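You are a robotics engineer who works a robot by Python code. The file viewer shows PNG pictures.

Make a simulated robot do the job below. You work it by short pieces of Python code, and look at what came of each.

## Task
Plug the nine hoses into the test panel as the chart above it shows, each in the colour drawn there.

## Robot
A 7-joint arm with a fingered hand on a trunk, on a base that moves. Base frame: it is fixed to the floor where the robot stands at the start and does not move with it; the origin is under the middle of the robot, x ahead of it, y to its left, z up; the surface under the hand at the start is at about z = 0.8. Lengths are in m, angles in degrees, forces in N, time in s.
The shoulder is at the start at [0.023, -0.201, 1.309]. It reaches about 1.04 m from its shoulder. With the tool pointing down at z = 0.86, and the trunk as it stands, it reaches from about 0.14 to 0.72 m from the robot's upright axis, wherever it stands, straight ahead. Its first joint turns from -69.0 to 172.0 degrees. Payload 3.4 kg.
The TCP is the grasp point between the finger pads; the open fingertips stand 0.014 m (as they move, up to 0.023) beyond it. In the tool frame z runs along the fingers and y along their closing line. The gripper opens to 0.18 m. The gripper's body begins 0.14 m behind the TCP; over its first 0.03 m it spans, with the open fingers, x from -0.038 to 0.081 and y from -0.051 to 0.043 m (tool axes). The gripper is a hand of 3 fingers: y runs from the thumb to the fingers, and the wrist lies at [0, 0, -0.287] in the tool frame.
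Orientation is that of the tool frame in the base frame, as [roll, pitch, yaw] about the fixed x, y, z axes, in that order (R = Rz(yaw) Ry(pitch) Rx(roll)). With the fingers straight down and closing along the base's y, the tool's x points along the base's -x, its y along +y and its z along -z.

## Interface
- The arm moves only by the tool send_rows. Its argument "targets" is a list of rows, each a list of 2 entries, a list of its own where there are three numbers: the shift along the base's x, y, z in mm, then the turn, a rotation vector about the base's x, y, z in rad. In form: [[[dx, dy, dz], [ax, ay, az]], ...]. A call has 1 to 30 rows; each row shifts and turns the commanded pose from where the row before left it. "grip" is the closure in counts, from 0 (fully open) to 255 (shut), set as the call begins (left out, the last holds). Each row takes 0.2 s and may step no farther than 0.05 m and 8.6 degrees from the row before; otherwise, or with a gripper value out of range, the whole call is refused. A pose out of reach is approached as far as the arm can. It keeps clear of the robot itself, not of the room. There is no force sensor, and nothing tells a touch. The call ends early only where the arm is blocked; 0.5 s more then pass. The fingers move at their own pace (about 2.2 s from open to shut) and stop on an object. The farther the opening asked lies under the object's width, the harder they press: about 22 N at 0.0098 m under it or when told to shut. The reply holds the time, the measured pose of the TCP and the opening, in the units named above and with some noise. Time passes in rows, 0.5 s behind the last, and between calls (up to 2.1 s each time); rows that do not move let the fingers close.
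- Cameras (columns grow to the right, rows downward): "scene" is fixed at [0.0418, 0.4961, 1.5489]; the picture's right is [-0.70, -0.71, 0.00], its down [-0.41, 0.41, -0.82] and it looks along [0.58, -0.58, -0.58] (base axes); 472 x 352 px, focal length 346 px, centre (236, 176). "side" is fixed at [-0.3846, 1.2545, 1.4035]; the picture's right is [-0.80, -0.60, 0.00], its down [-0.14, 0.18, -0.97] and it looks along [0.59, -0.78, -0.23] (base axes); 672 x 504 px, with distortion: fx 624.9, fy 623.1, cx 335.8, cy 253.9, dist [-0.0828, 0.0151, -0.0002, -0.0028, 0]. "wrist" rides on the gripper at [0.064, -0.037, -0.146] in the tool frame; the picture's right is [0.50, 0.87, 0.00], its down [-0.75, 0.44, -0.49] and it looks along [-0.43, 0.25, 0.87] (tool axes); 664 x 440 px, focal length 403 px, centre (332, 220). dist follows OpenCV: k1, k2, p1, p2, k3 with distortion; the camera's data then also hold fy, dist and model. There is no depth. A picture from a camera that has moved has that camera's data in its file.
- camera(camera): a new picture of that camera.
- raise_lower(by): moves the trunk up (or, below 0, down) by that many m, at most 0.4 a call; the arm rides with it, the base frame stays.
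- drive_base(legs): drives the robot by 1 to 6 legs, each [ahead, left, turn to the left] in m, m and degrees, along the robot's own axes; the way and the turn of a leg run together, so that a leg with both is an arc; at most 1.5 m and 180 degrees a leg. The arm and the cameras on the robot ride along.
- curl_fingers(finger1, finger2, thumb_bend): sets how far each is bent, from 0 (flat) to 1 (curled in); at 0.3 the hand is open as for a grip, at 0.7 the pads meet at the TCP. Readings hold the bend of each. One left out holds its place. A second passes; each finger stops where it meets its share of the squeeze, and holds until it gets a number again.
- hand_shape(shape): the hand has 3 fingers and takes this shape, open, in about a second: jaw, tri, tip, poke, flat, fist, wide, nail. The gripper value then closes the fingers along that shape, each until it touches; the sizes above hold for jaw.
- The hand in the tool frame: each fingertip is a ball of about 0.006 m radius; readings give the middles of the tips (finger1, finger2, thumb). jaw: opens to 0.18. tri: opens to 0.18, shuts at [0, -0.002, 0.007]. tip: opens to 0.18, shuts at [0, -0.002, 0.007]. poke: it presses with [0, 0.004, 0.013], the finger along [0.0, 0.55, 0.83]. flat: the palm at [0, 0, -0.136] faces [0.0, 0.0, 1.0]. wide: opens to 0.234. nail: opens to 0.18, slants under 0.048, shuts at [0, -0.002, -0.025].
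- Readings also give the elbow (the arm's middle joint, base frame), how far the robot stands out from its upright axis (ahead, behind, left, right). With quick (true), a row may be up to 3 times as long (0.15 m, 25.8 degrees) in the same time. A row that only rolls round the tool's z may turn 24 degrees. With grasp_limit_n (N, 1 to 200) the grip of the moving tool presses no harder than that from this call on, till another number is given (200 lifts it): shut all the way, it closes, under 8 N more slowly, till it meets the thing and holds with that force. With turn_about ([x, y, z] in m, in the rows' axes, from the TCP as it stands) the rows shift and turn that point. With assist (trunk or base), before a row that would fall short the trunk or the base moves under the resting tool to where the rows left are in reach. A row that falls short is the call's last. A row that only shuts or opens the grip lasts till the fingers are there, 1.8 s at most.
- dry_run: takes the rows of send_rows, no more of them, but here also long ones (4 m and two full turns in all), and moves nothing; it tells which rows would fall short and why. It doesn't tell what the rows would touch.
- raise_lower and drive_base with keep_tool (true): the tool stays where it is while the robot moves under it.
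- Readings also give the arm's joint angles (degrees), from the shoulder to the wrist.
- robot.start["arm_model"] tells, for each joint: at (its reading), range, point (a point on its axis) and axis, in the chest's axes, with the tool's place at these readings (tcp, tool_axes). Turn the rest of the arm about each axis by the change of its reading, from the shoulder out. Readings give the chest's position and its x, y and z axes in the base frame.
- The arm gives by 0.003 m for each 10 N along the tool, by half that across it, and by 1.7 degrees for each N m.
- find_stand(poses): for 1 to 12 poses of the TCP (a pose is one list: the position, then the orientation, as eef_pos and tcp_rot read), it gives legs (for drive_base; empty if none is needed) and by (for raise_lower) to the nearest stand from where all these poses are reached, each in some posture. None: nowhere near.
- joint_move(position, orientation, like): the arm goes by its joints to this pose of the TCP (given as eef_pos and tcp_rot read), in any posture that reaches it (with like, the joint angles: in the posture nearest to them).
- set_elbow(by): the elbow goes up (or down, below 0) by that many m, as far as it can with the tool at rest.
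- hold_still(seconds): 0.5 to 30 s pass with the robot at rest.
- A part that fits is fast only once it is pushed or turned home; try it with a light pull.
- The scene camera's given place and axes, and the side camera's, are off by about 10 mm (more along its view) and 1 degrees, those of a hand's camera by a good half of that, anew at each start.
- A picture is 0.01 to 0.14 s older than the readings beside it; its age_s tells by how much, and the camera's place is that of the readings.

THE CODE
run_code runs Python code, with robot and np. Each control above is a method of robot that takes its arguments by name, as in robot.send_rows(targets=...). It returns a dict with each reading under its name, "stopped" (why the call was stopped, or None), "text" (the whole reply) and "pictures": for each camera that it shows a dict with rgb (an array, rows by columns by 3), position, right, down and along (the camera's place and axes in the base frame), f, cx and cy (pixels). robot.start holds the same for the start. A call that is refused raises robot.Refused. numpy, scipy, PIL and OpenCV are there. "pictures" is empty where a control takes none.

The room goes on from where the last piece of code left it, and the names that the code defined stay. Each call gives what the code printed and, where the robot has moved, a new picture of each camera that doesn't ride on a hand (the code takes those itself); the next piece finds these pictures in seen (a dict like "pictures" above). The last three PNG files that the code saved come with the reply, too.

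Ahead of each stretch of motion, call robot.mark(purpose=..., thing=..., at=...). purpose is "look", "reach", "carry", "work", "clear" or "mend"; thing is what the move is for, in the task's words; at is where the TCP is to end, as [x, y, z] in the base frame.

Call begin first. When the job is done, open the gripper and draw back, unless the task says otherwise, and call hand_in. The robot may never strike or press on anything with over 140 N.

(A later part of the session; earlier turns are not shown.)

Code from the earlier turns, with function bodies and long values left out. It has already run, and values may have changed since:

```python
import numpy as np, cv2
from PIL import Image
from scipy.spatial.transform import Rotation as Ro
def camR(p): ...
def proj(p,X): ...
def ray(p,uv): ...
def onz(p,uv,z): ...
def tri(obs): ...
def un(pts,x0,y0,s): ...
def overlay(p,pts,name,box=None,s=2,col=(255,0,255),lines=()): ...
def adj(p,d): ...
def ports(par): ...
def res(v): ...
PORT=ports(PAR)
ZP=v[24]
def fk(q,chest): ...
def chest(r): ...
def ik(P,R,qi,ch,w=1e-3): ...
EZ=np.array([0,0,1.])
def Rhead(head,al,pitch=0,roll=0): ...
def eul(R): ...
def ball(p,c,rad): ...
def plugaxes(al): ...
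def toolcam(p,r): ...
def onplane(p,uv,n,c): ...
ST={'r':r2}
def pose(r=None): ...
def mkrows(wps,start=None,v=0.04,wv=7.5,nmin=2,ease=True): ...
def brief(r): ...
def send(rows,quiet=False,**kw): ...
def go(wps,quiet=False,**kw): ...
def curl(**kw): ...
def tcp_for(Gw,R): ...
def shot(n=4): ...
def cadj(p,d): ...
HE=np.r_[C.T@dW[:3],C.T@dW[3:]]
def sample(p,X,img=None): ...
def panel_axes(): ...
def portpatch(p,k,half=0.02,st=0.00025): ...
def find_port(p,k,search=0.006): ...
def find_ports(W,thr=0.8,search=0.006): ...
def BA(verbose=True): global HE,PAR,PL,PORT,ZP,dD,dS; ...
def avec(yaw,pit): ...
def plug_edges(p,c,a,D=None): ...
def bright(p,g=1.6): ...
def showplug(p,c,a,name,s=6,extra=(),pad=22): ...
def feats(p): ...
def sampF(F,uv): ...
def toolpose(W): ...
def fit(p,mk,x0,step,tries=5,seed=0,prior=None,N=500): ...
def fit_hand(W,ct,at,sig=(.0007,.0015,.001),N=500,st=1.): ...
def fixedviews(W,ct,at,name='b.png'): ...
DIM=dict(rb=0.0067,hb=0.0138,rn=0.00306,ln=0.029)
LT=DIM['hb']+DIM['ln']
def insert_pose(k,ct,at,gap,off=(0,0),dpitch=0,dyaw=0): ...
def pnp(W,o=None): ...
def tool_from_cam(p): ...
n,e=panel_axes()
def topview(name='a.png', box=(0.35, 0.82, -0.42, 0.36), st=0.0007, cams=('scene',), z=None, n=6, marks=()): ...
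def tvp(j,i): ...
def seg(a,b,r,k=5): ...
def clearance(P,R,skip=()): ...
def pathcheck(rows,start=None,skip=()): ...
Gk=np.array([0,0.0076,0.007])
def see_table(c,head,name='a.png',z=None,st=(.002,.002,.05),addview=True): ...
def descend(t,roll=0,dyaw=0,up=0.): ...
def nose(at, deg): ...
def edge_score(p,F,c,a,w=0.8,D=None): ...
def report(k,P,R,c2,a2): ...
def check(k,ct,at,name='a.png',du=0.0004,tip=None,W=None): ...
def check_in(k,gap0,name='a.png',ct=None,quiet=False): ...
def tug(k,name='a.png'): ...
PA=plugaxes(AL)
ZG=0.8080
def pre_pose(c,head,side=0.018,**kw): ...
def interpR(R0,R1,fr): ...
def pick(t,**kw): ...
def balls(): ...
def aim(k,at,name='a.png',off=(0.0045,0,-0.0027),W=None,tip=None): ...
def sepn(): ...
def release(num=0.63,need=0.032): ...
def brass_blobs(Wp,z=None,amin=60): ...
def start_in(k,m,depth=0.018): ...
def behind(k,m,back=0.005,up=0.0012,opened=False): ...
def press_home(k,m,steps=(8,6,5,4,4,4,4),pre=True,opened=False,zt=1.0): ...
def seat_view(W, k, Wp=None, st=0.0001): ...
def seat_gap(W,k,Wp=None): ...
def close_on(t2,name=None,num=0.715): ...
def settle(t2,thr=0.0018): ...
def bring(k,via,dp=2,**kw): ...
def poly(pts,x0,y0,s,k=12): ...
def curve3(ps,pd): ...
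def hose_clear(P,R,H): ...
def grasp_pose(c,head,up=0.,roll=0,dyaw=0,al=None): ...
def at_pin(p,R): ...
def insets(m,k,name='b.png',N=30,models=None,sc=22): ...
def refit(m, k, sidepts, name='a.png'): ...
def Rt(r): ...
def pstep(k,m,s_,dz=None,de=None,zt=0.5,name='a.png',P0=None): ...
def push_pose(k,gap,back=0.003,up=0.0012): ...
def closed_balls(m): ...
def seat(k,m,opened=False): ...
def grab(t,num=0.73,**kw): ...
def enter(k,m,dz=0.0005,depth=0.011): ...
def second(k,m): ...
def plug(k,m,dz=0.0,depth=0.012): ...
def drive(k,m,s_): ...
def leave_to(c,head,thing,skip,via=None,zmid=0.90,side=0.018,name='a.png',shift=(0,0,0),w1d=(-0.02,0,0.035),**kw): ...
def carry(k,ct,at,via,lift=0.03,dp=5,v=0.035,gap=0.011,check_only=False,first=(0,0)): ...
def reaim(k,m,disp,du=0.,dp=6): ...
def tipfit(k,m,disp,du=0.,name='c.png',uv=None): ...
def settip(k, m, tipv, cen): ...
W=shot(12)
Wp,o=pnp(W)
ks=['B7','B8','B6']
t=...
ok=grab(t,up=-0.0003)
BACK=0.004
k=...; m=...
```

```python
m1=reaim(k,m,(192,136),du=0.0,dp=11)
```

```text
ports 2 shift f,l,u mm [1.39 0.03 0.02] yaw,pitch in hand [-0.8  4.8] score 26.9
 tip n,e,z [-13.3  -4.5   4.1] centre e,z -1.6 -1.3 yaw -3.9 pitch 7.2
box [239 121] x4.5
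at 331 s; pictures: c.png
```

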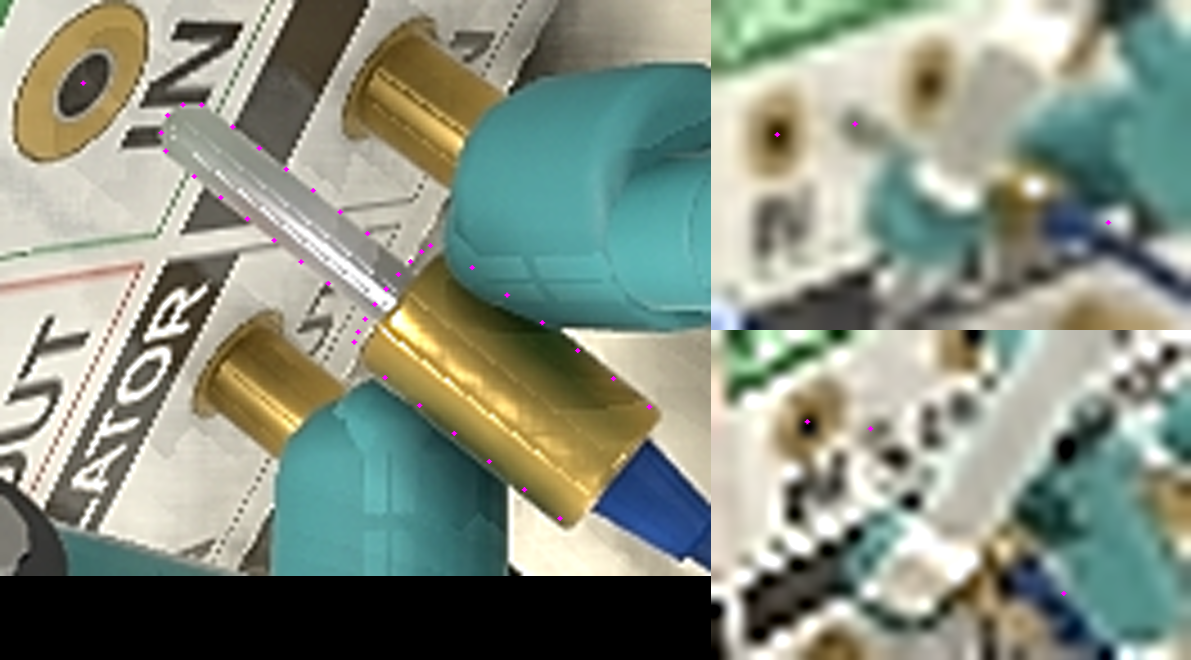

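```python
m1=settip(k,m,(-13.6,-4.8,4.6),(-1.2,-2.2))
for g,dp_ in((0.004,0),(-0.011,0),(-0.011,3),(-0.018,0),(-0.018,3),(-0.018,8)):
    w=insert_pose(k,m1['ct'],m1['at'],g,dpitch=dp_); print(g,dp_,{a:round(b*1e3) for a,b in clearance(*w).items()})
print(PA.T@(m1['ct']-balls()))
```

```text
tip n,e,z [-13.6  -4.8   4.6] centre e,z -1.2 -2.2 yaw -4.8 pitch 9.1
0.004 0 {'panel': 37, 'tanks': 49, 'gauges': 118, 'plugs': 51}
-0.011 0 {'panel': 22, 'tanks': 35, 'gauges': 107, 'plugs': 46}
-0.011 3 {'panel': 22, 'tanks': 39, 'gauges': 110, 'plugs': 45}
-0.018 0 {'panel': 15, 'tanks': 29, 'gauges': 102, 'plugs': 44}
-0.018 3 {'panel': 15, 'tanks': 33, 'gauges': 105, 'plugs': 43}
-0.018 8 {'panel': 15, 'tanks': 36, 'gauges': 109, 'plugs': 42}
[-0.00708953  0.00030569 -0.00093608]
at 331 s; pictures: none, as the robot has not moved
```

```python
off=PA.T@(m1['ct']-balls())
curl(finger1=0.76,finger2=0.76)
m=check(k,balls()+PA@off,m1['at'],'c.png',du=0.0003)
```

```text
curl [[0.0116, 0.0012, 0.0069], [-0.0111, 0.0022, 0.0052], [0.0004, 0.0527, -0.0378]] [0.68, 0.69, 1.0] [0.7492, -0.0691, 0.9133]
ports 2 shift f,l,u mm [-0.42 -1.26  0.17] yaw,pitch in hand [-1.9 10.8] score 24.2
 tip n,e,z [-13.   -4.7   9.8] centre e,z -1.1 -0.0 yaw -4.9 pitch 13.3
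box [240 120] x4.5
at 332 s; pictures: scene, side, c.png
```

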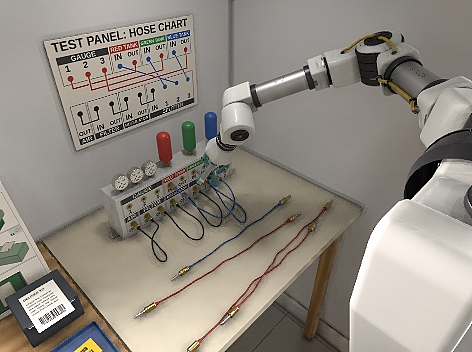

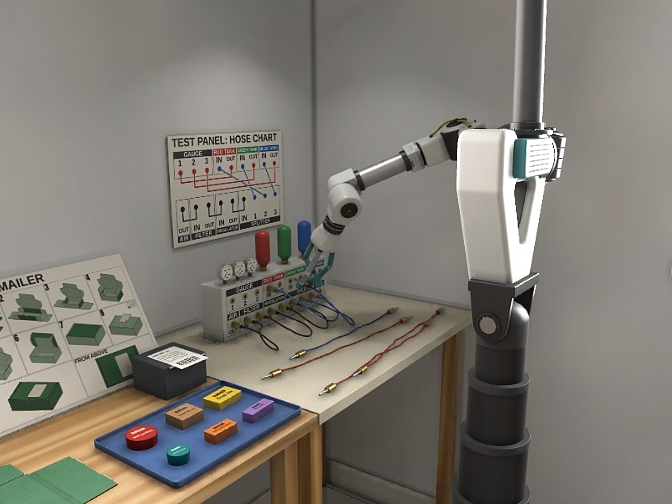

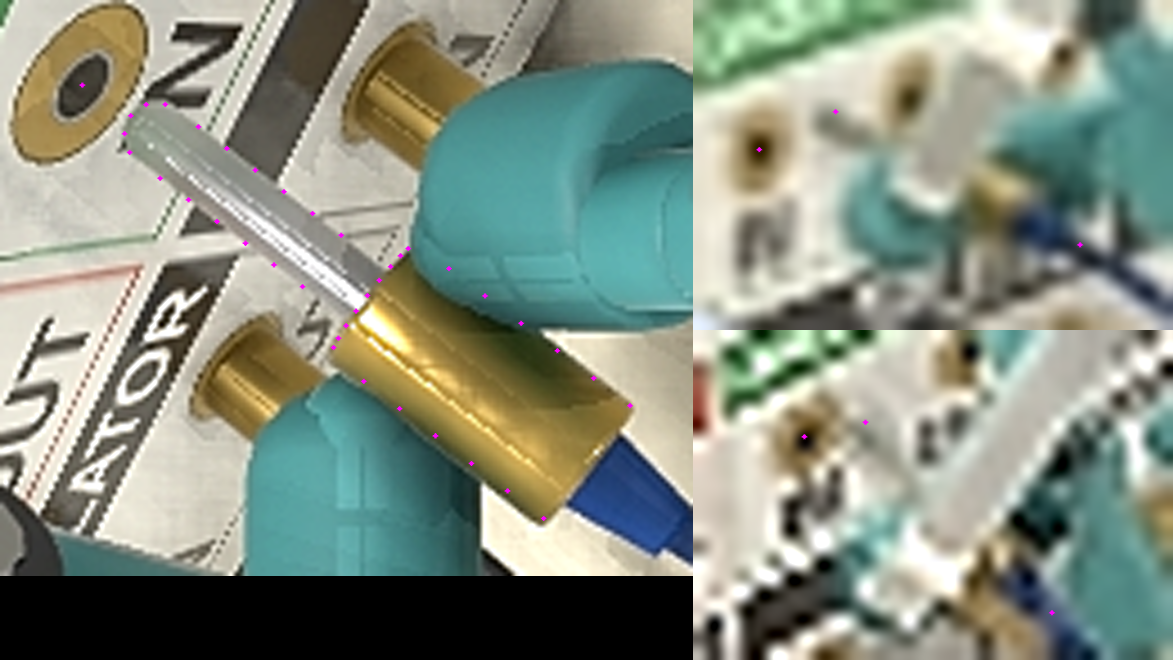

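```python
m1=settip(k,m,(-12.3,-4.0,8.2),(-1.0,-0.3)); ct,at=m1['ct'],m1['at']
robot.mark(purpose='work',thing=ST['thing'],at=(PORT[k]+[-0.028,0,0.008]).round(3).tolist())
w1=insert_pose(k,ct,at,0.005,dpitch=2)
rows=mkrows([w1],start=(m['P'],m['R']),v=0.006,wv=3,ease=False)
if pathcheck(rows)>0.002:
    r=send(rows,quiet=True); m2=check(k,ct,at,'c.png',du=0.0002)
```

```text
tip n,e,z [-12.3  -4.    8.2] centre e,z -1.0 -0.3 yaw -4.0 pitch 11.5
clearance mm {'panel': 40, 'tanks': 51, 'gauges': 120, 'plugs': 49}
ports 2 shift f,l,u mm [-0.38  0.05  0.01] yaw,pitch in hand [2.4 0. ] score 25.5
 tip n,e,z [-5.1  3.  -5.7] centre e,z 0.7 -0.7 yaw 3.2 pitch -6.8
box [245 121] x4.5
at 333 s; pictures: scene, side, c.png
```

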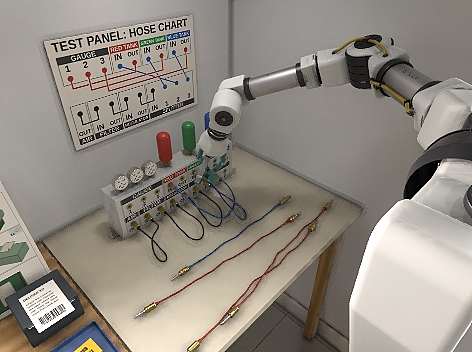

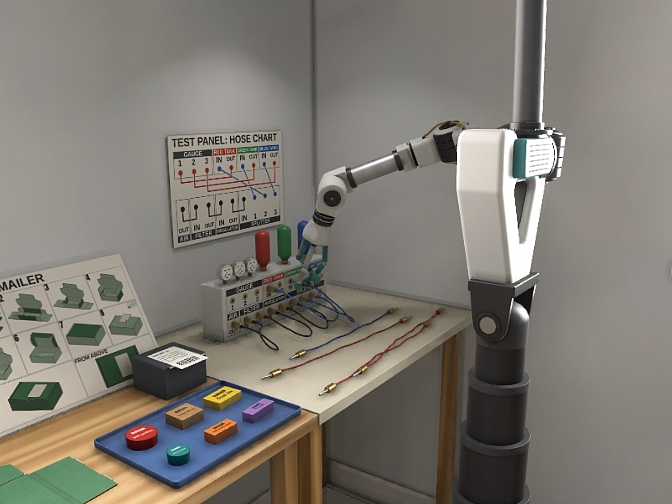

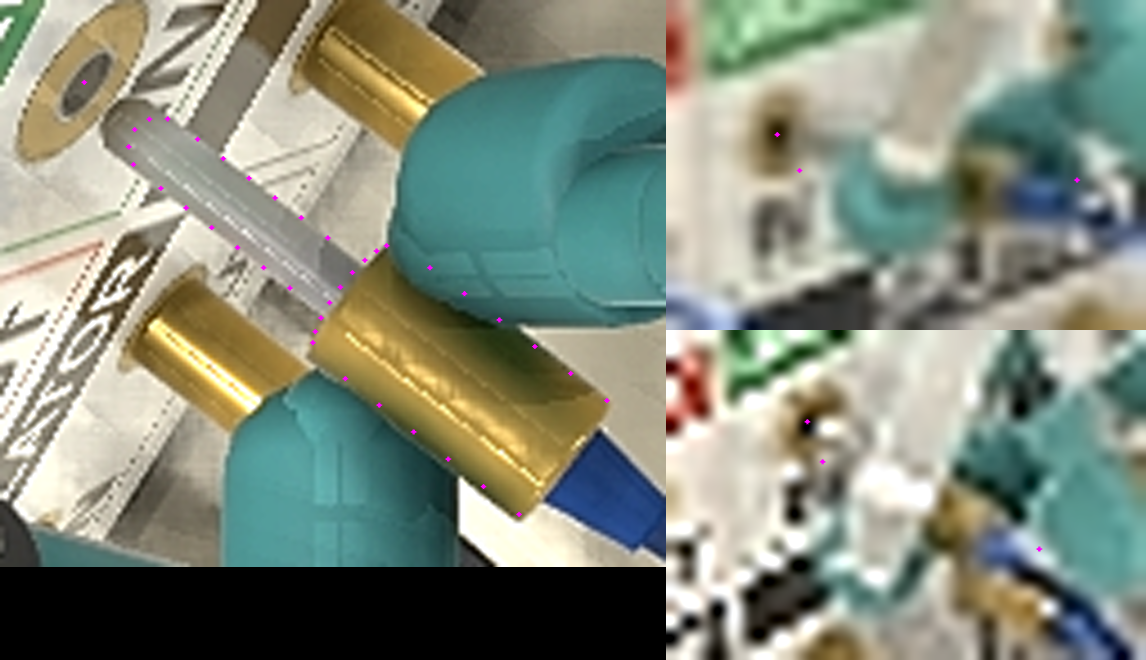

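```python
m2b={**m2,'ct':ct,'at':at}; report(k,m2['P'],m2['R'],ct,at)
print((proj(m2['Wp'],m2['P']+m2['R']@(ct+at*(LT-DIM['rn'])))[0]-m2['lo'])*4.5)
insets(m2b,k,'b.png',sc=18)
```

```text
tip n,e,z [-4.4  0.5  1. ] centre e,z 0.6 -0.7 yaw -0.1 pitch 2.2
[135.95188859 132.89343151]
at 333 s; pictures: b.png
```

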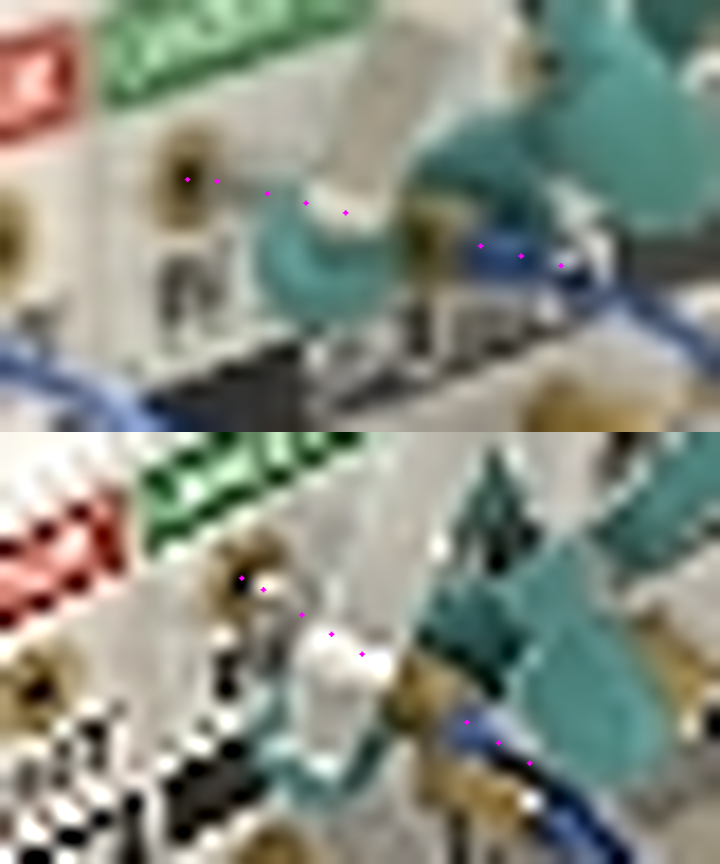

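```python
rows=[[(n*2-EZ*0.7-e*0.3).round(2).tolist(),[0,0,0]]]+[[(n*3.6+EZ*0.2).round(2).tolist(),[0,0,0]]]*4
send(rows,quiet=True); m3=check_in(k,0.018,'a.png')
if m3['gap']<0.0215:
    s_=m3['gap']*1e3-10.5; send([[(n*s_/3).round(2).tolist(),[0,0,0]]]*3,quiet=True); m3=check_in(k,0.013,'b.png')
    if m3['gap']<0.0155: m4,ok=seat(k,m3)
```

```text
gap 20.7 yaw 0.1 pitch 0.4 sc 16 np 1 | balls from centre n,e,z [ 8.6  1.1 -0.8] | tips [[12.0, 2.5, 7.4], [-11.4, 2.7, 4.8]]
gap 15.3 yaw 0.1 pitch 0.1 sc 15 np 0 | balls from centre n,e,z [ 9.4  0.8 -0.6] | tips [[11.6, 6.5, 7.4], [-10.2, 5.1, 5.5]]
curl [[0.0196, 0.011, 0.0071], [-0.0204, 0.0116, 0.0071], [0.0004, 0.0527, -0.0378]] [0.63, 0.63, 1.0] [0.7842, -0.0666, 0.9139]
gap 14.7 yaw 0.1 pitch 0.0 sc 17 np 0 | balls from centre n,e,z [ 7.4  2.  -5.1] | tips [[19.6, 11.0, 7.1], [-20.4, 11.6, 7.1]]
behind err [2.1 1.  0.7]
curl [[0.0084, 0.0037, 0.0072], [-0.0095, 0.0035, 0.0077], [0.0004, 0.0527, -0.0378]] [0.69, 0.68, 1.0] [0.7511, -0.0678, 0.9166]
gap 14.6 yaw 0.0 pitch -0.5 sc 21 np 3 | balls from centre n,e,z [-18.8   1.1   1.3] | tips [[8.4, 3.7, 7.2], [-9.5, 3.5, 7.7]]
gap 12.9 yaw -0.2 pitch 0.3 sc 19 np 2 | balls from centre n,e,z [-19.1   1.    0.8] | tips [[7.5, 6.0, 7.8], [-8.6, 5.8, 6.7]]
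   cmd 5.0 lag n,e,z [ 1.4 -0.2 -0.7] each ball [[-18.9, -7.0, 0.2], [-19.3, 9.1, 1.3]] 
curl [[0.0078, 0.0032, 0.0068], [-0.0074, 0.0019, 0.0058], [0.0004, 0.0527, -0.0378]] [0.69, 0.7, 1.0] [0.7547, -0.0685, 0.9167]
gap 10.4 yaw 1.4 pitch -0.6 sc 16 np 2 | balls from centre n,e,z [-17.8   0.3   1.9] | tips [[8.3, 5.5, 6.2], [-7.7, 5.4, 6.3]]
   cmd 11.0 lag n,e,z [ 3.5  0.1 -0.6] each ball [[-17.8, -7.7, 1.8], [-17.7, 8.3, 1.9]] 
gap 5.1 yaw 1.1 pitch -0.0 sc 15 np 1 | balls from centre n,e,z [-17.1   0.9   0.3] | tips [[7.9, 6.8, 7.0], [-7.4, 5.8, 6.2]]
   cmd 18.0 lag n,e,z [ 4.  -0.8 -0.4] each ball [[-17.3, -6.8, -0.3], [-16.9, 8.5, 0.9]] 
gap -0.8 yaw 0.0 pitch 0.3 sc 18 np 1 | balls from centre n,e,z [-17.8   0.4   1.7] | tips [[7.9, 6.8, 7.0], [-7.4, 5.8, 6.2]]
   cmd 25.0 lag n,e,z [ 5.7 -1.1 -1.5] each ball [[-18.0, -7.2, 1.1], [-17.5, 8.0, 2.3]] 
gauge [-1.5 -1.3 -1.2 -1.3 -1.4]
gap -1.1 yaw 1.0 pitch -0.4 sc 19 np 1 | balls from centre n,e,z [-19.1  -0.2   2.8] | tips [[7.7, 1.9, 6.4], [-7.0, 1.2, 6.1]]
pulled back 12.6; gauge [-2.7 -2.  -1.9 -2.4 -2.4]
HOME
at 345 s; pictures: scene, side, b.png, a.png
```

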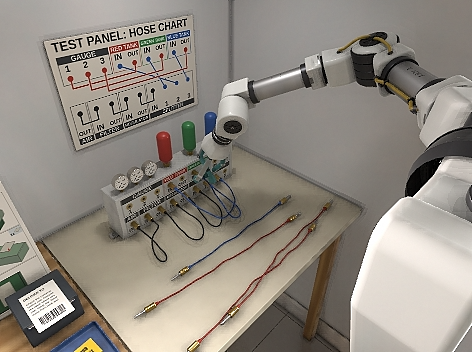

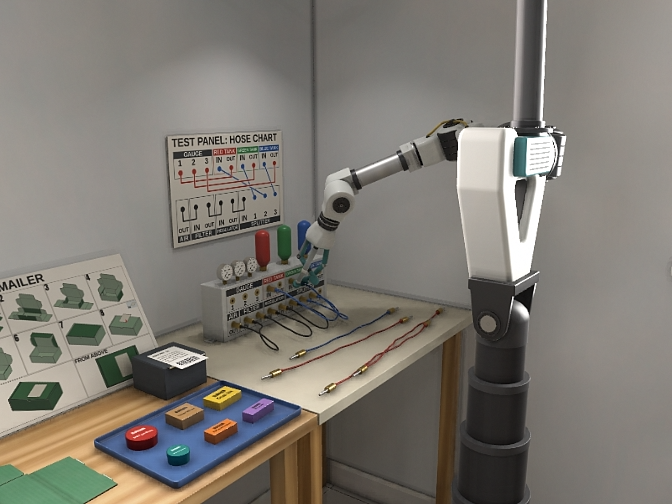

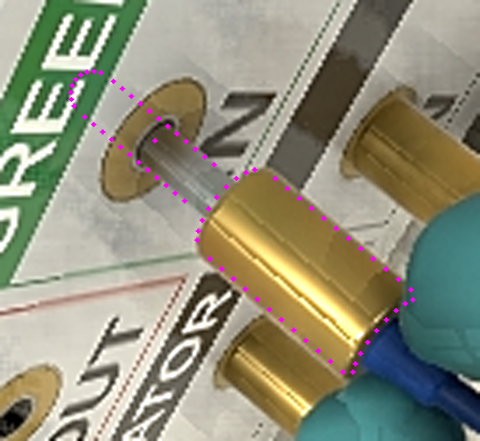

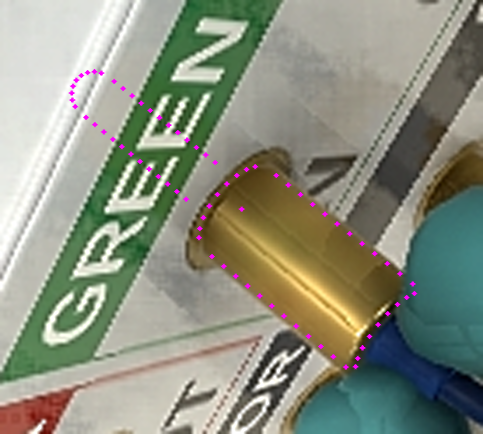

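```python
topview('a.png',box=(0.36,0.82,-0.42,0.36),st=0.0007,cams=('scene','side'),n=12)
```

```text
at 345 s; pictures: a.png
```

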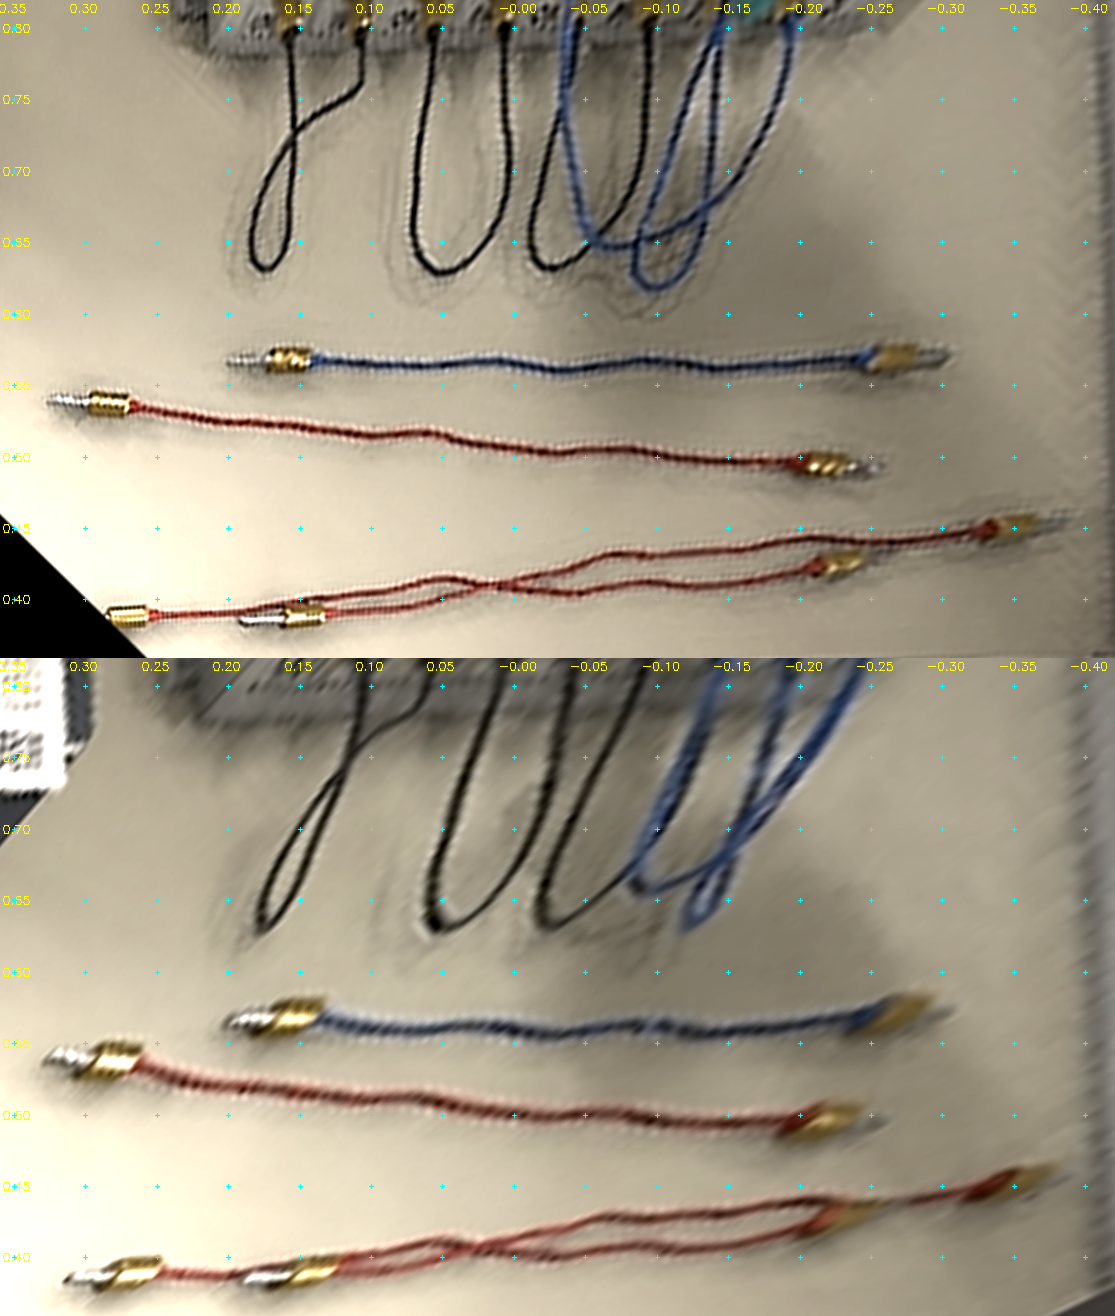

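```python
def settle(t2,thr=0.0018):
    f=PA.T@(t2['ct']-Gk)-[BACK,0,ZP-ZG]
    if abs(f[1])>0.002 or abs(f[0])>0.003 or abs(f[2])>0.0013:
        d=t2['R']@PA@(f*[0.6,0.8,0.8]); d[2]=np.clip(d[2],-0.0015,0.001); r=send([[(d*1e3).round(2).tolist(),[0,0,0]]],quiet=True); t2['settled']=True
t=leave_to((0.571,-0.264),-89,'blue hose',('T6',),via=[((0.66,-0.14,0.945),0.4)],w1d=(-0.02,0,0.03))
if t and t['score']>22:
    if grab(t,up=-0.0005):
        k='B9'; m=bring(k,[((0.65,-0.245,0.862),0.5)],lift=0.022,dp=2)
```

```text
at grasp {'panel': 171, 'tanks': 192, 'gauges': 262, 'plugs': 130}
clearance mm {'panel': 38, 'tanks': 57, 'gauges': 118, 'plugs': 54}
14 every row is in reach
curl [[0.0178, 0.0099, 0.0068], [-0.018, 0.0108, 0.007], [0.0004, 0.0527, -0.0378]] [0.64, 0.64, 1.0] [0.7637, -0.0689, 0.9145]
t 349.0 pos [0.5534, -0.2547, 0.8595] rot [-150.1, -0.2, -179.1] stopped None 
  tips [[0.0164, 0.0112, 0.0075], [-0.018, 0.0108, 0.007], [0.0004, 0.0527, -0.0378]] [0.64, 0.64, 1.0] 
  q [93.2, 50.9, -121.0, 91.5, -112.2, 81.8, 136.4] elbow [0.3377, -0.3175, 1.3049]
plug [ 0.5706 -0.2665  0.8076] head -88.7 score 30.6 ports 0 tool [ 0.5513 -0.2534  0.8586] read [ 0.5534 -0.2547  0.8595]
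down: err [2.8 1.2 1. ] [[0.0179, 0.0082, 0.0069], [-0.0178, 0.0082, 0.0068]] None
plug [ 0.5718 -0.2651  0.8076] head -88.8 score 31.7 ports 0 tool [ 0.5728 -0.2638  0.8178] read [ 0.5734 -0.2644  0.8184]
barrel centre from pinch f,l,u [ 4.4 -1.  -0.4] yaw in hand 0.1
curl [[0.0114, 0.0056, 0.0068], [-0.0118, 0.0065, 0.0068], [0.0004, 0.0527, -0.0378]] [0.67, 0.67, 1.0] [0.5727, -0.2655, 0.8171]
shift f,l,u mm [-1.07 -1.02  0.31] yaw,pitch [ 1.  -0.4] from [ 0.1 -0.1] score 28.8
sep 23.2 centre from balls f,l,u [ 3.3 -1.  -0.3] balls z 0.8079
clearance mm {'panel': 47, 'tanks': 71, 'gauges': 252, 'plugs': 22}
14 every row is in reach
t 355.2 pos [0.7471, -0.2113, 0.8512] rot [-151.5, 0.0, -89.0] stopped None 
  tips [[0.0121, 0.0066, 0.0079], [-0.0112, 0.007, 0.0071], [0.0004, 0.0527, -0.0378]] [0.66, 0.67, 1.0] 
  q [90.0, 52.5, -121.6, 72.0, -93.8, 32.8, 25.9] elbow [0.3277, -0.3267, 1.2965]
ports 4 shift f,l,u mm [-0.98 -0.51  0.02] yaw,pitch in hand [ 1.2 -4.2] score 23.4
 tip n,e,z [-13.9   1.2  -6.3] centre e,z 1.0 -2.0 yaw 0.3 pitch -5.7
box [227 103] x4.5
at 355 s; pictures: scene, side, a.png, b.png, c.png
```

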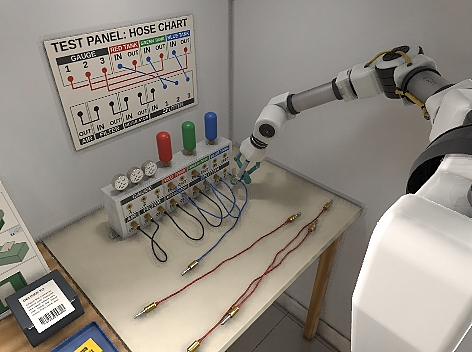

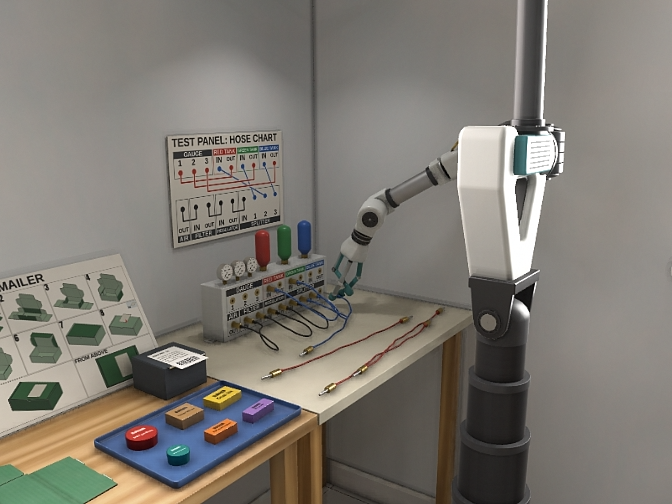

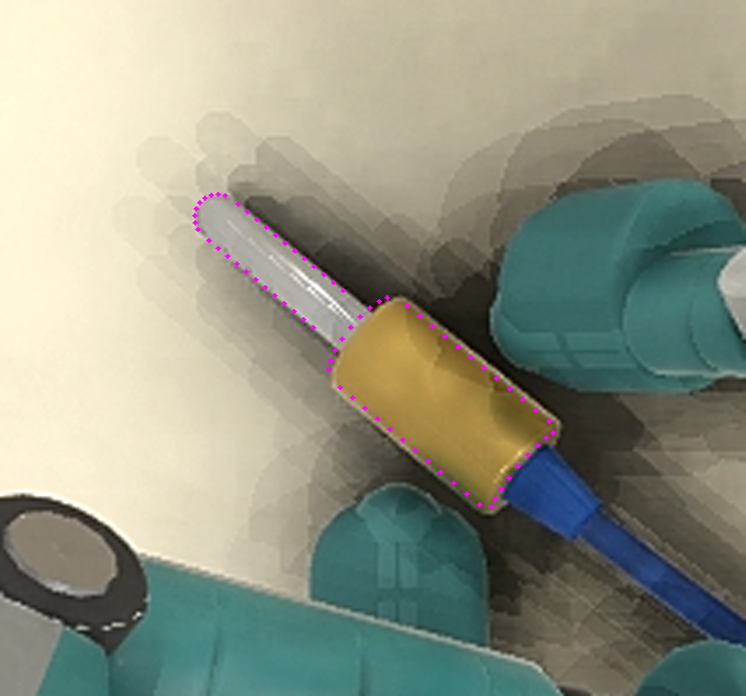

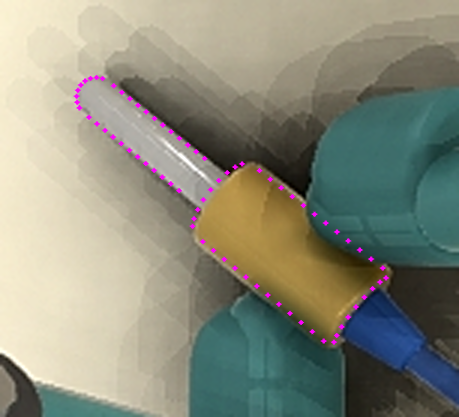

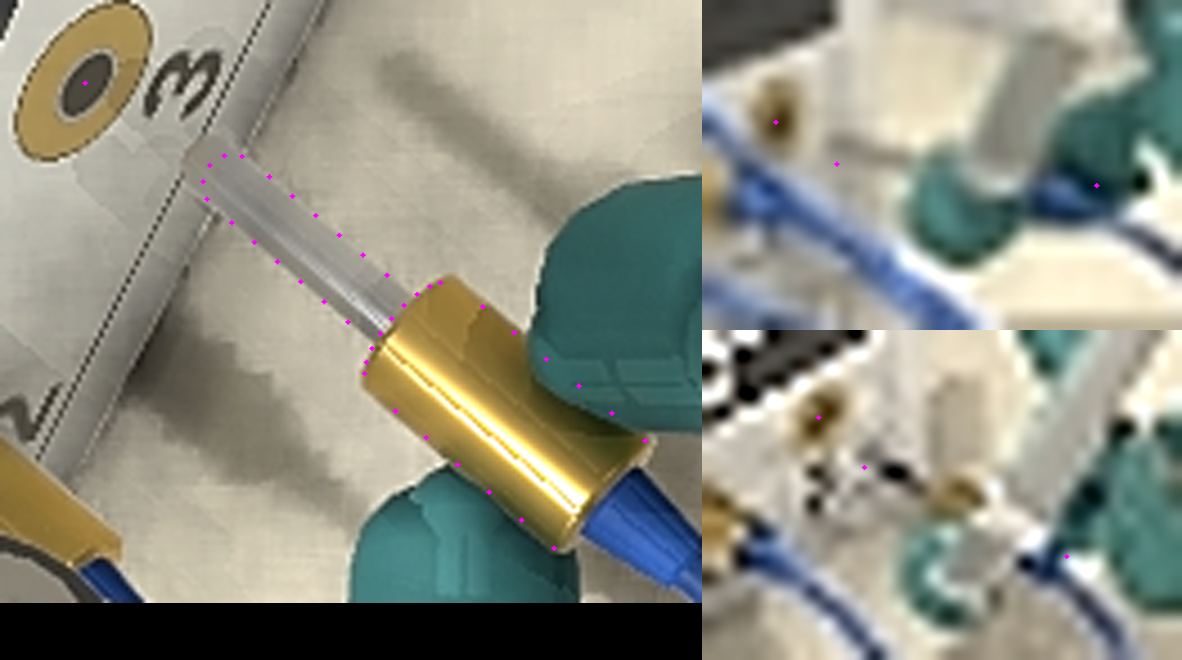

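```python
m1=reaim(k,m,(211,163),du=0.0003,dp=7)
```

```text
ports 4 shift f,l,u mm [ 0.89 -0.29  0.14] yaw,pitch in hand [-1.   1.8] score 22.0
 tip n,e,z [-12.8  -0.8  -1.4] centre e,z 0.7 -1.6 yaw -2.0 pitch 0.3
box [227 103] x4.5
at 355 s; pictures: c.png
```

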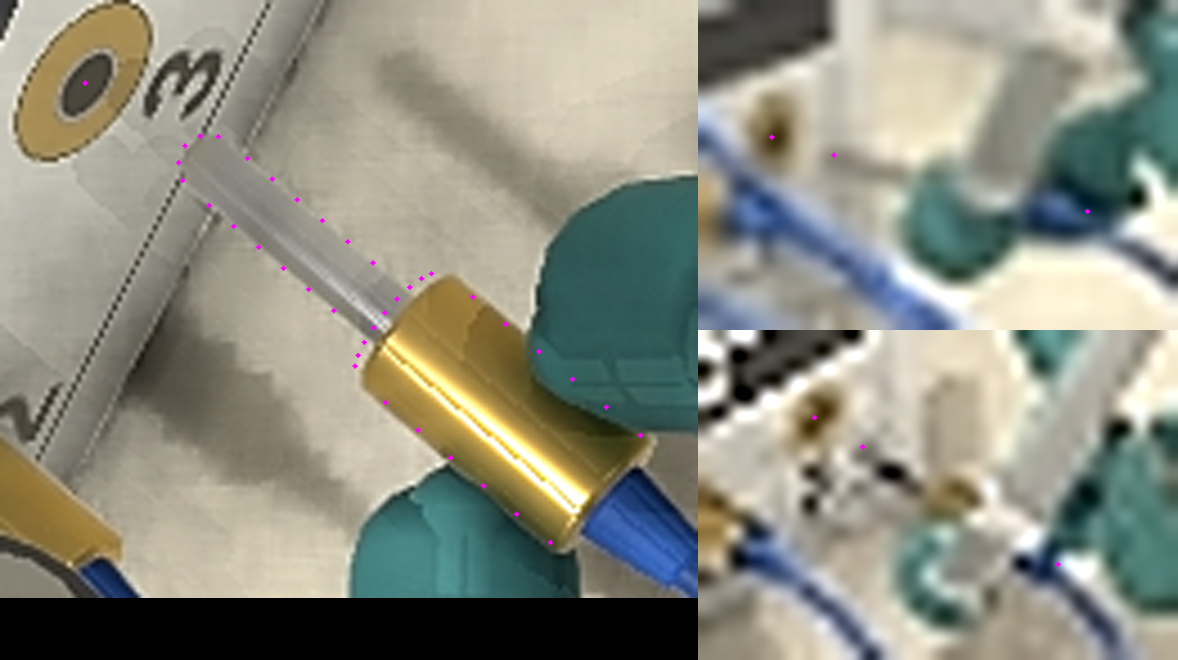

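```python
m4,ok=plug(k,m1,dz=-0.0003,depth=0.011); print(ST['r']['elbow'])
```

```text
clearance mm {'panel': 23, 'tanks': 48, 'gauges': 243, 'plugs': 11}
gap 20.0 yaw 0.3 pitch 0.2 sc 21 np 4 | balls from centre n,e,z [-2.9  1.1 -0.6] | tips [[11.8, 7.9, 8.3], [-11.2, 7.0, 7.1]]
hand err [-1.  -0.  -0.1] None
curl [[0.0123, 0.0037, 0.0075], [-0.0108, 0.0029, 0.0061], [0.0004, 0.0527, -0.0378]] [0.68, 0.68, 1.0] [0.7691, -0.2114, 0.8506]
clearance mm {'panel': 15, 'tanks': 40, 'gauges': 240, 'plugs': 8}
gap 11.3 yaw 2.2 pitch 0.0 sc 15 np 4 | balls from centre n,e,z [-0.8  0.6  0.7] | tips [[11.2, 6.1, 7.0], [-10.9, 4.7, 6.9]]
curl [[0.0197, 0.0116, 0.0068], [-0.0198, 0.0102, 0.0075], [0.0004, 0.0527, -0.0378]] [0.63, 0.63, 1.0] [0.7824, -0.2122, 0.8502]
gap 11.3 yaw 1.6 pitch -0.1 sc 19 np 2 | balls from centre n,e,z [-1.5  0.6 -1.3] | tips [[19.7, 11.6, 6.8], [-19.8, 10.2, 7.5]]
behind err [-0.8 -0.6  0.7]
curl [[0.0075, 0.0045, 0.0088], [-0.0079, 0.0045, 0.0085], [0.0004, 0.0527, -0.0378]] [0.69, 0.69, 1.0] [0.7581, -0.2134, 0.8511]
gap 11.4 yaw 0.8 pitch -0.4 sc 21 np 4 | balls from centre n,e,z [-20.    0.7  -0.9] | tips [[7.5, 4.5, 8.8], [-7.9, 4.5, 8.5]]
gap 11.2 yaw 0.7 pitch 0.0 sc 17 np 4 | balls from centre n,e,z [-18.3   0.1   0.3] | tips [[7.6, 6.9, 8.0], [-8.9, 7.1, 8.1]]
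   cmd 6.2 lag n,e,z [ 1.8  0.8 -0.6] each ball [[-18.2, -8.1, 0.4], [-18.4, 8.4, 0.2]] 
curl [[0.0074, 0.0027, 0.0077], [-0.0083, 0.0025, 0.0066], [0.0004, 0.0527, -0.0378]] [0.69, 0.69, 1.0] [0.7611, -0.2126, 0.8523]
gap 9.4 yaw 1.5 pitch -0.5 sc 16 np 4 | balls from centre n,e,z [-17.5   0.7   0.6] | tips [[7.8, 6.7, 6.8], [-8.8, 5.7, 6.6]]
   cmd 12.2 lag n,e,z [ 5.2 -0.1  1.3] each ball [[-17.8, -7.6, 0.3], [-17.1, 9.0, 0.9]] 
gap 1.1 yaw 1.7 pitch 0.5 sc 17 np 3 | balls from centre n,e,z [-17.2   0.7   1.6] | tips [[7.8, 4.4, 6.7], [-8.8, 5.7, 6.6]]
   cmd 19.2 lag n,e,z [ 4.5 -0.4  1.2] each ball [[-16.6, -7.6, 1.9], [-17.8, 9.0, 1.3]] 
gap -1.2 yaw 0.5 pitch 0.2 sc 16 np 3 | balls from centre n,e,z [-17.6  -0.2   1. ] | tips [[8.1, 6.0, 6.9], [-8.0, 5.8, 7.2]]
   cmd 23.2 lag n,e,z [ 6.1 -0.6  0.3] each ball [[-17.7, -8.2, 1.1], [-17.4, 7.9, 0.9]] 
gauge [-1.5 -1.8 -1.5 -1.4 -1.7]
gap -1.2 yaw 0.6 pitch 0.1 sc 18 np 3 | balls from centre n,e,z [-17.6   0.8   1.4] | tips [[6.7, -0.6, 7.4], [-7.7, 0.3, 5.5]]
pulled back 12.6; gauge [-1.9 -1.9 -1.8 -1.7 -1.9]
HOME
[0.3349, -0.3158, 1.2833]
at 368 s; pictures: scene, side, b.png, a.png
```

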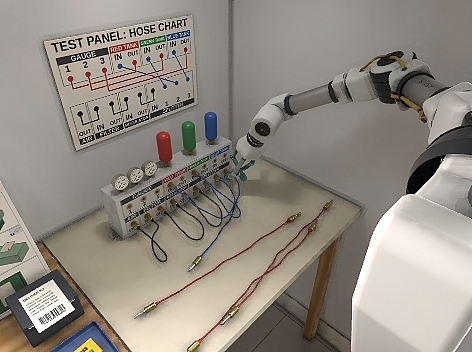

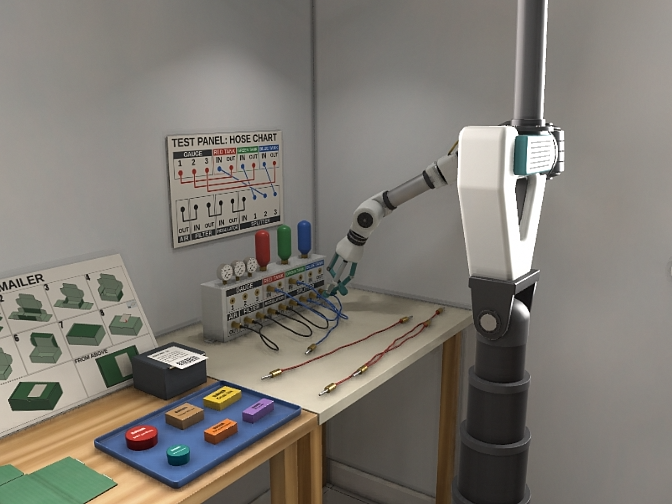

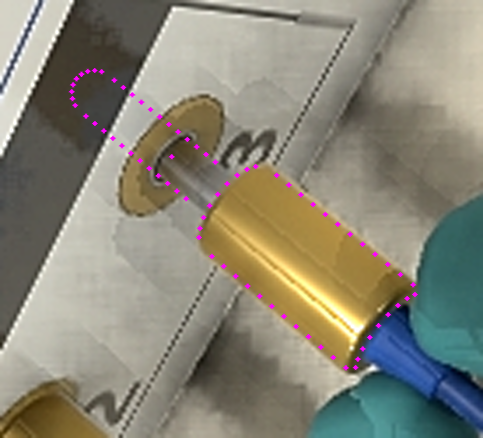

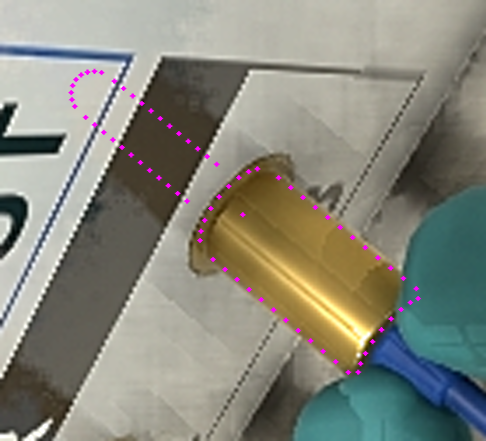

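```python
topview('a.png',box=(0.46,0.82,-0.30,0.30),st=0.0006,cams=('scene','side'),n=12)
```

```text
at 368 s; pictures: a.png
```

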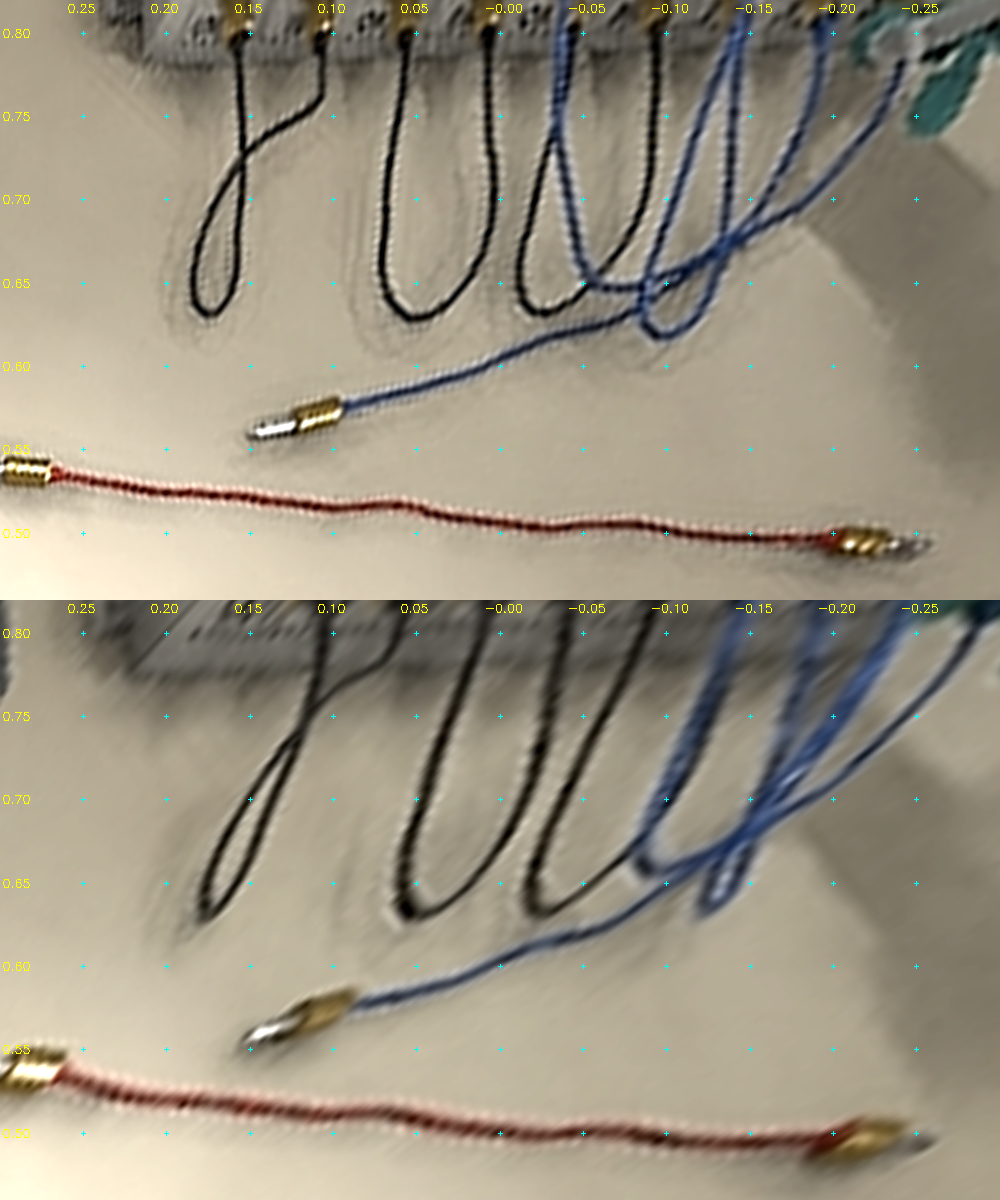

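```python
t=leave_to((0.572,0.109),105,'blue hose',('B9',),via=[((0.665,-0.20,0.935),0.12),((0.60,-0.04,0.935),0.55)],w1d=(-0.015,0,0.04))
if t and t['score']>22:
    if grab(t,up=-0.0005):
        k='T8'; m=bring(k,[((0.545,0.0,0.855),0.05),((0.548,-0.115,0.875),0.3),((0.61,-0.168,0.925),0.7)],lift=0.022,first=(-0.004,-0.006),dp=3)
```

```text
at grasp {'panel': 125, 'tanks': 162, 'gauges': 137, 'plugs': 102}
clearance mm {'panel': 30, 'tanks': 55, 'gauges': 118, 'plugs': 17}
17 every row is in reach
curl [[0.0184, 0.0098, 0.0068], [-0.0181, 0.0105, 0.0066], [0.0004, 0.0527, -0.0378]] [0.64, 0.64, 1.0] [0.7702, -0.2141, 0.8474]
time_s: 370.2
eef_pos: [0.6768, -0.1994, 0.9305]
tcp_rot: [-149.6, 0.1, -77.3]
gripper_width: 0.0499
shape: fingers
bend: [0.64, 0.64, 1.0]
fingertips: [[0.0184, 0.0098, 0.0068], [-0.0173, 0.0101, 0.0072], [0.0004, 0.0527, -0.0378]]
joint angles: [97.3, 67.9, -117.7, 91.5, -96.2, 38.8, 14.9]
elbow: [0.2451, -0.3794, 1.3213]
joints allow a turn about the tool's z of: [160.0, -180.0]
trunk travel left (down, up): [-0.421, 0.121]
robot x, y, heading: [0.0488, 0.1661, 0.1]
stands out: [0.637, 0.279, 0.266, 0.627]
chest position: [0.0551, 0.1574, 1.3154]
chest axes: [[0.9999, -0.0001, -0.0117], [0.0002, 1.0, 0.0052], [0.0117, -0.0052, 0.9999]]
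stopped in row 6: the arm was blocked; the commanded pose is now the measured one
t 370.2 pos [0.6768, -0.1994, 0.9305] rot [-149.6, 0.1, -77.3] stopped stopped in row 6: the arm was blocked; the commanded pose is now the measured one 
  tips [[0.0184, 0.0098, 0.0068], [-0.0173, 0.0101, 0.0072], [0.0004, 0.0527, -0.0378]] [0.64, 0.64, 1.0] 
  q [97.3, 67.9, -117.7, 91.5, -96.2, 38.8, 14.9] elbow [0.2451, -0.3794, 1.3213]
plug [0.5724 0.102  0.8076] head 119.5 score 7.2 ports 4 tool [ 0.6774 -0.1993  0.9299] read [ 0.6768 -0.1994  0.9305]
at 370 s; pictures: scene, side, a.png
```

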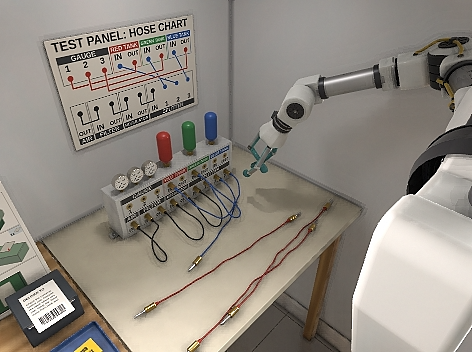

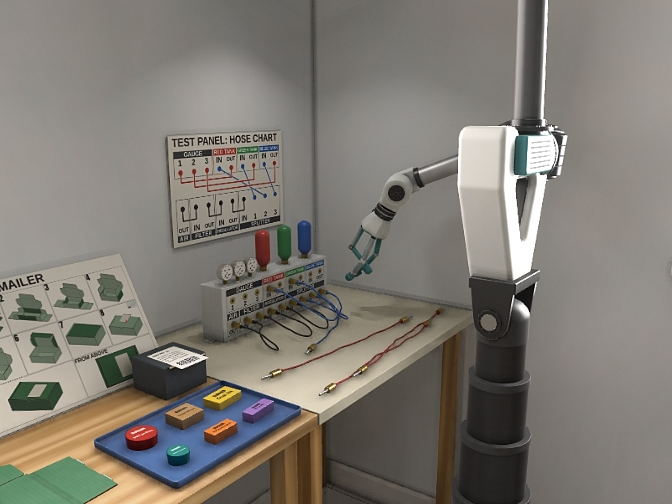

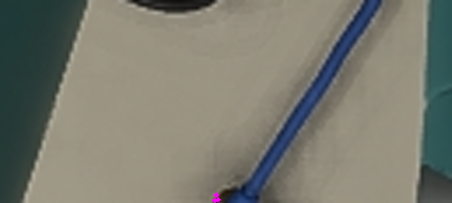

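```python
robot.mark(purpose='mend',thing='blue hose',at=[0.677,-0.11,0.93])
r=robot.drive_base(legs=[[0,0.09,0]]); ST['r']=r; print(r['text'])
```

```text
time_s: 372.1
eef_pos: [0.6789, -0.1094, 0.9296]
tcp_rot: [-149.7, 0.1, -77.1]
gripper_width: 0.0499
shape: fingers
bend: [0.64, 0.64, 1.0]
fingertips: [[0.0184, 0.0098, 0.0068], [-0.0173, 0.0101, 0.0072], [0.0004, 0.0527, -0.0378]]
joint angles: [97.2, 67.8, -117.7, 91.5, -96.2, 38.7, 15.0]
elbow: [0.2454, -0.2945, 1.3216]
trunk travel left (down, up): [-0.421, 0.121]
robot x, y, heading: [0.0503, 0.2513, 0.2]
stands out: [0.637, 0.276, 0.262, 0.627]
chest position: [0.0554, 0.2457, 1.3153]
chest axes: [[0.9999, 0.0025, -0.0119], [-0.0024, 1.0, 0.0053], [0.0119, -0.0053, 0.9999]]
at 372 s; pictures: scene, side
```

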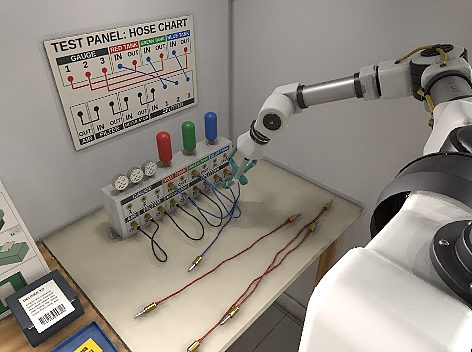

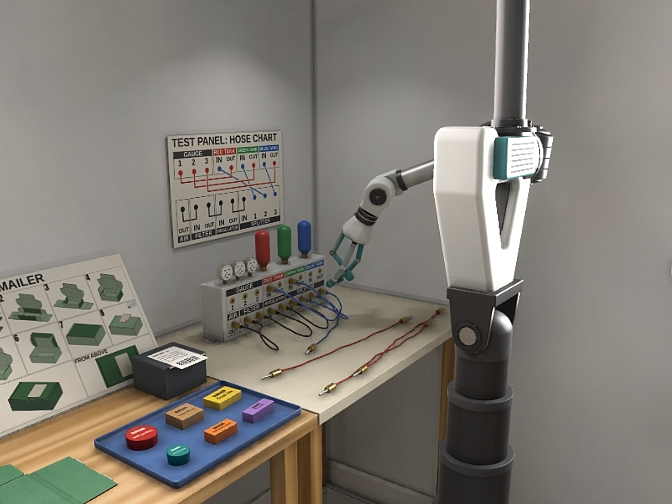

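```python
W=shot(12); o=find_ports(W); Wc=cadj(W,HE); print({k_:(o[k_]-proj(Wc,PORT[k_])[0]).round(1).tolist() for k_ in o})
Image.fromarray(np.clip(W['rgb']*1.4,0,255).astype(np.uint8)).save('a.png')
def asl(P,R): return list(map(float,P))+Ro.from_matrix(R).as_euler('xyz',degrees=True).tolist()
ps=[asl(*push_pose(k_,-0.008)) for k_ in('T9','T1')]+[asl(*grasp_pose(c_,h_)) for c_,h_ in(((0.452,-0.352),-80),((0.497,-0.217),-92),((0.425,-0.23),-80),((0.39,0.269),90),((0.39,0.147),90),((0.539,0.284),85))]
print(robot.find_stand(poses=ps)['text'])
```

```text
{'T2': [1.0, -0.1], 'T3': [1.1, -0.0], 'T5': [1.4, -0.1]}
legs: []
by: -0.1
at 372 s; pictures: scene, side, a.png
```

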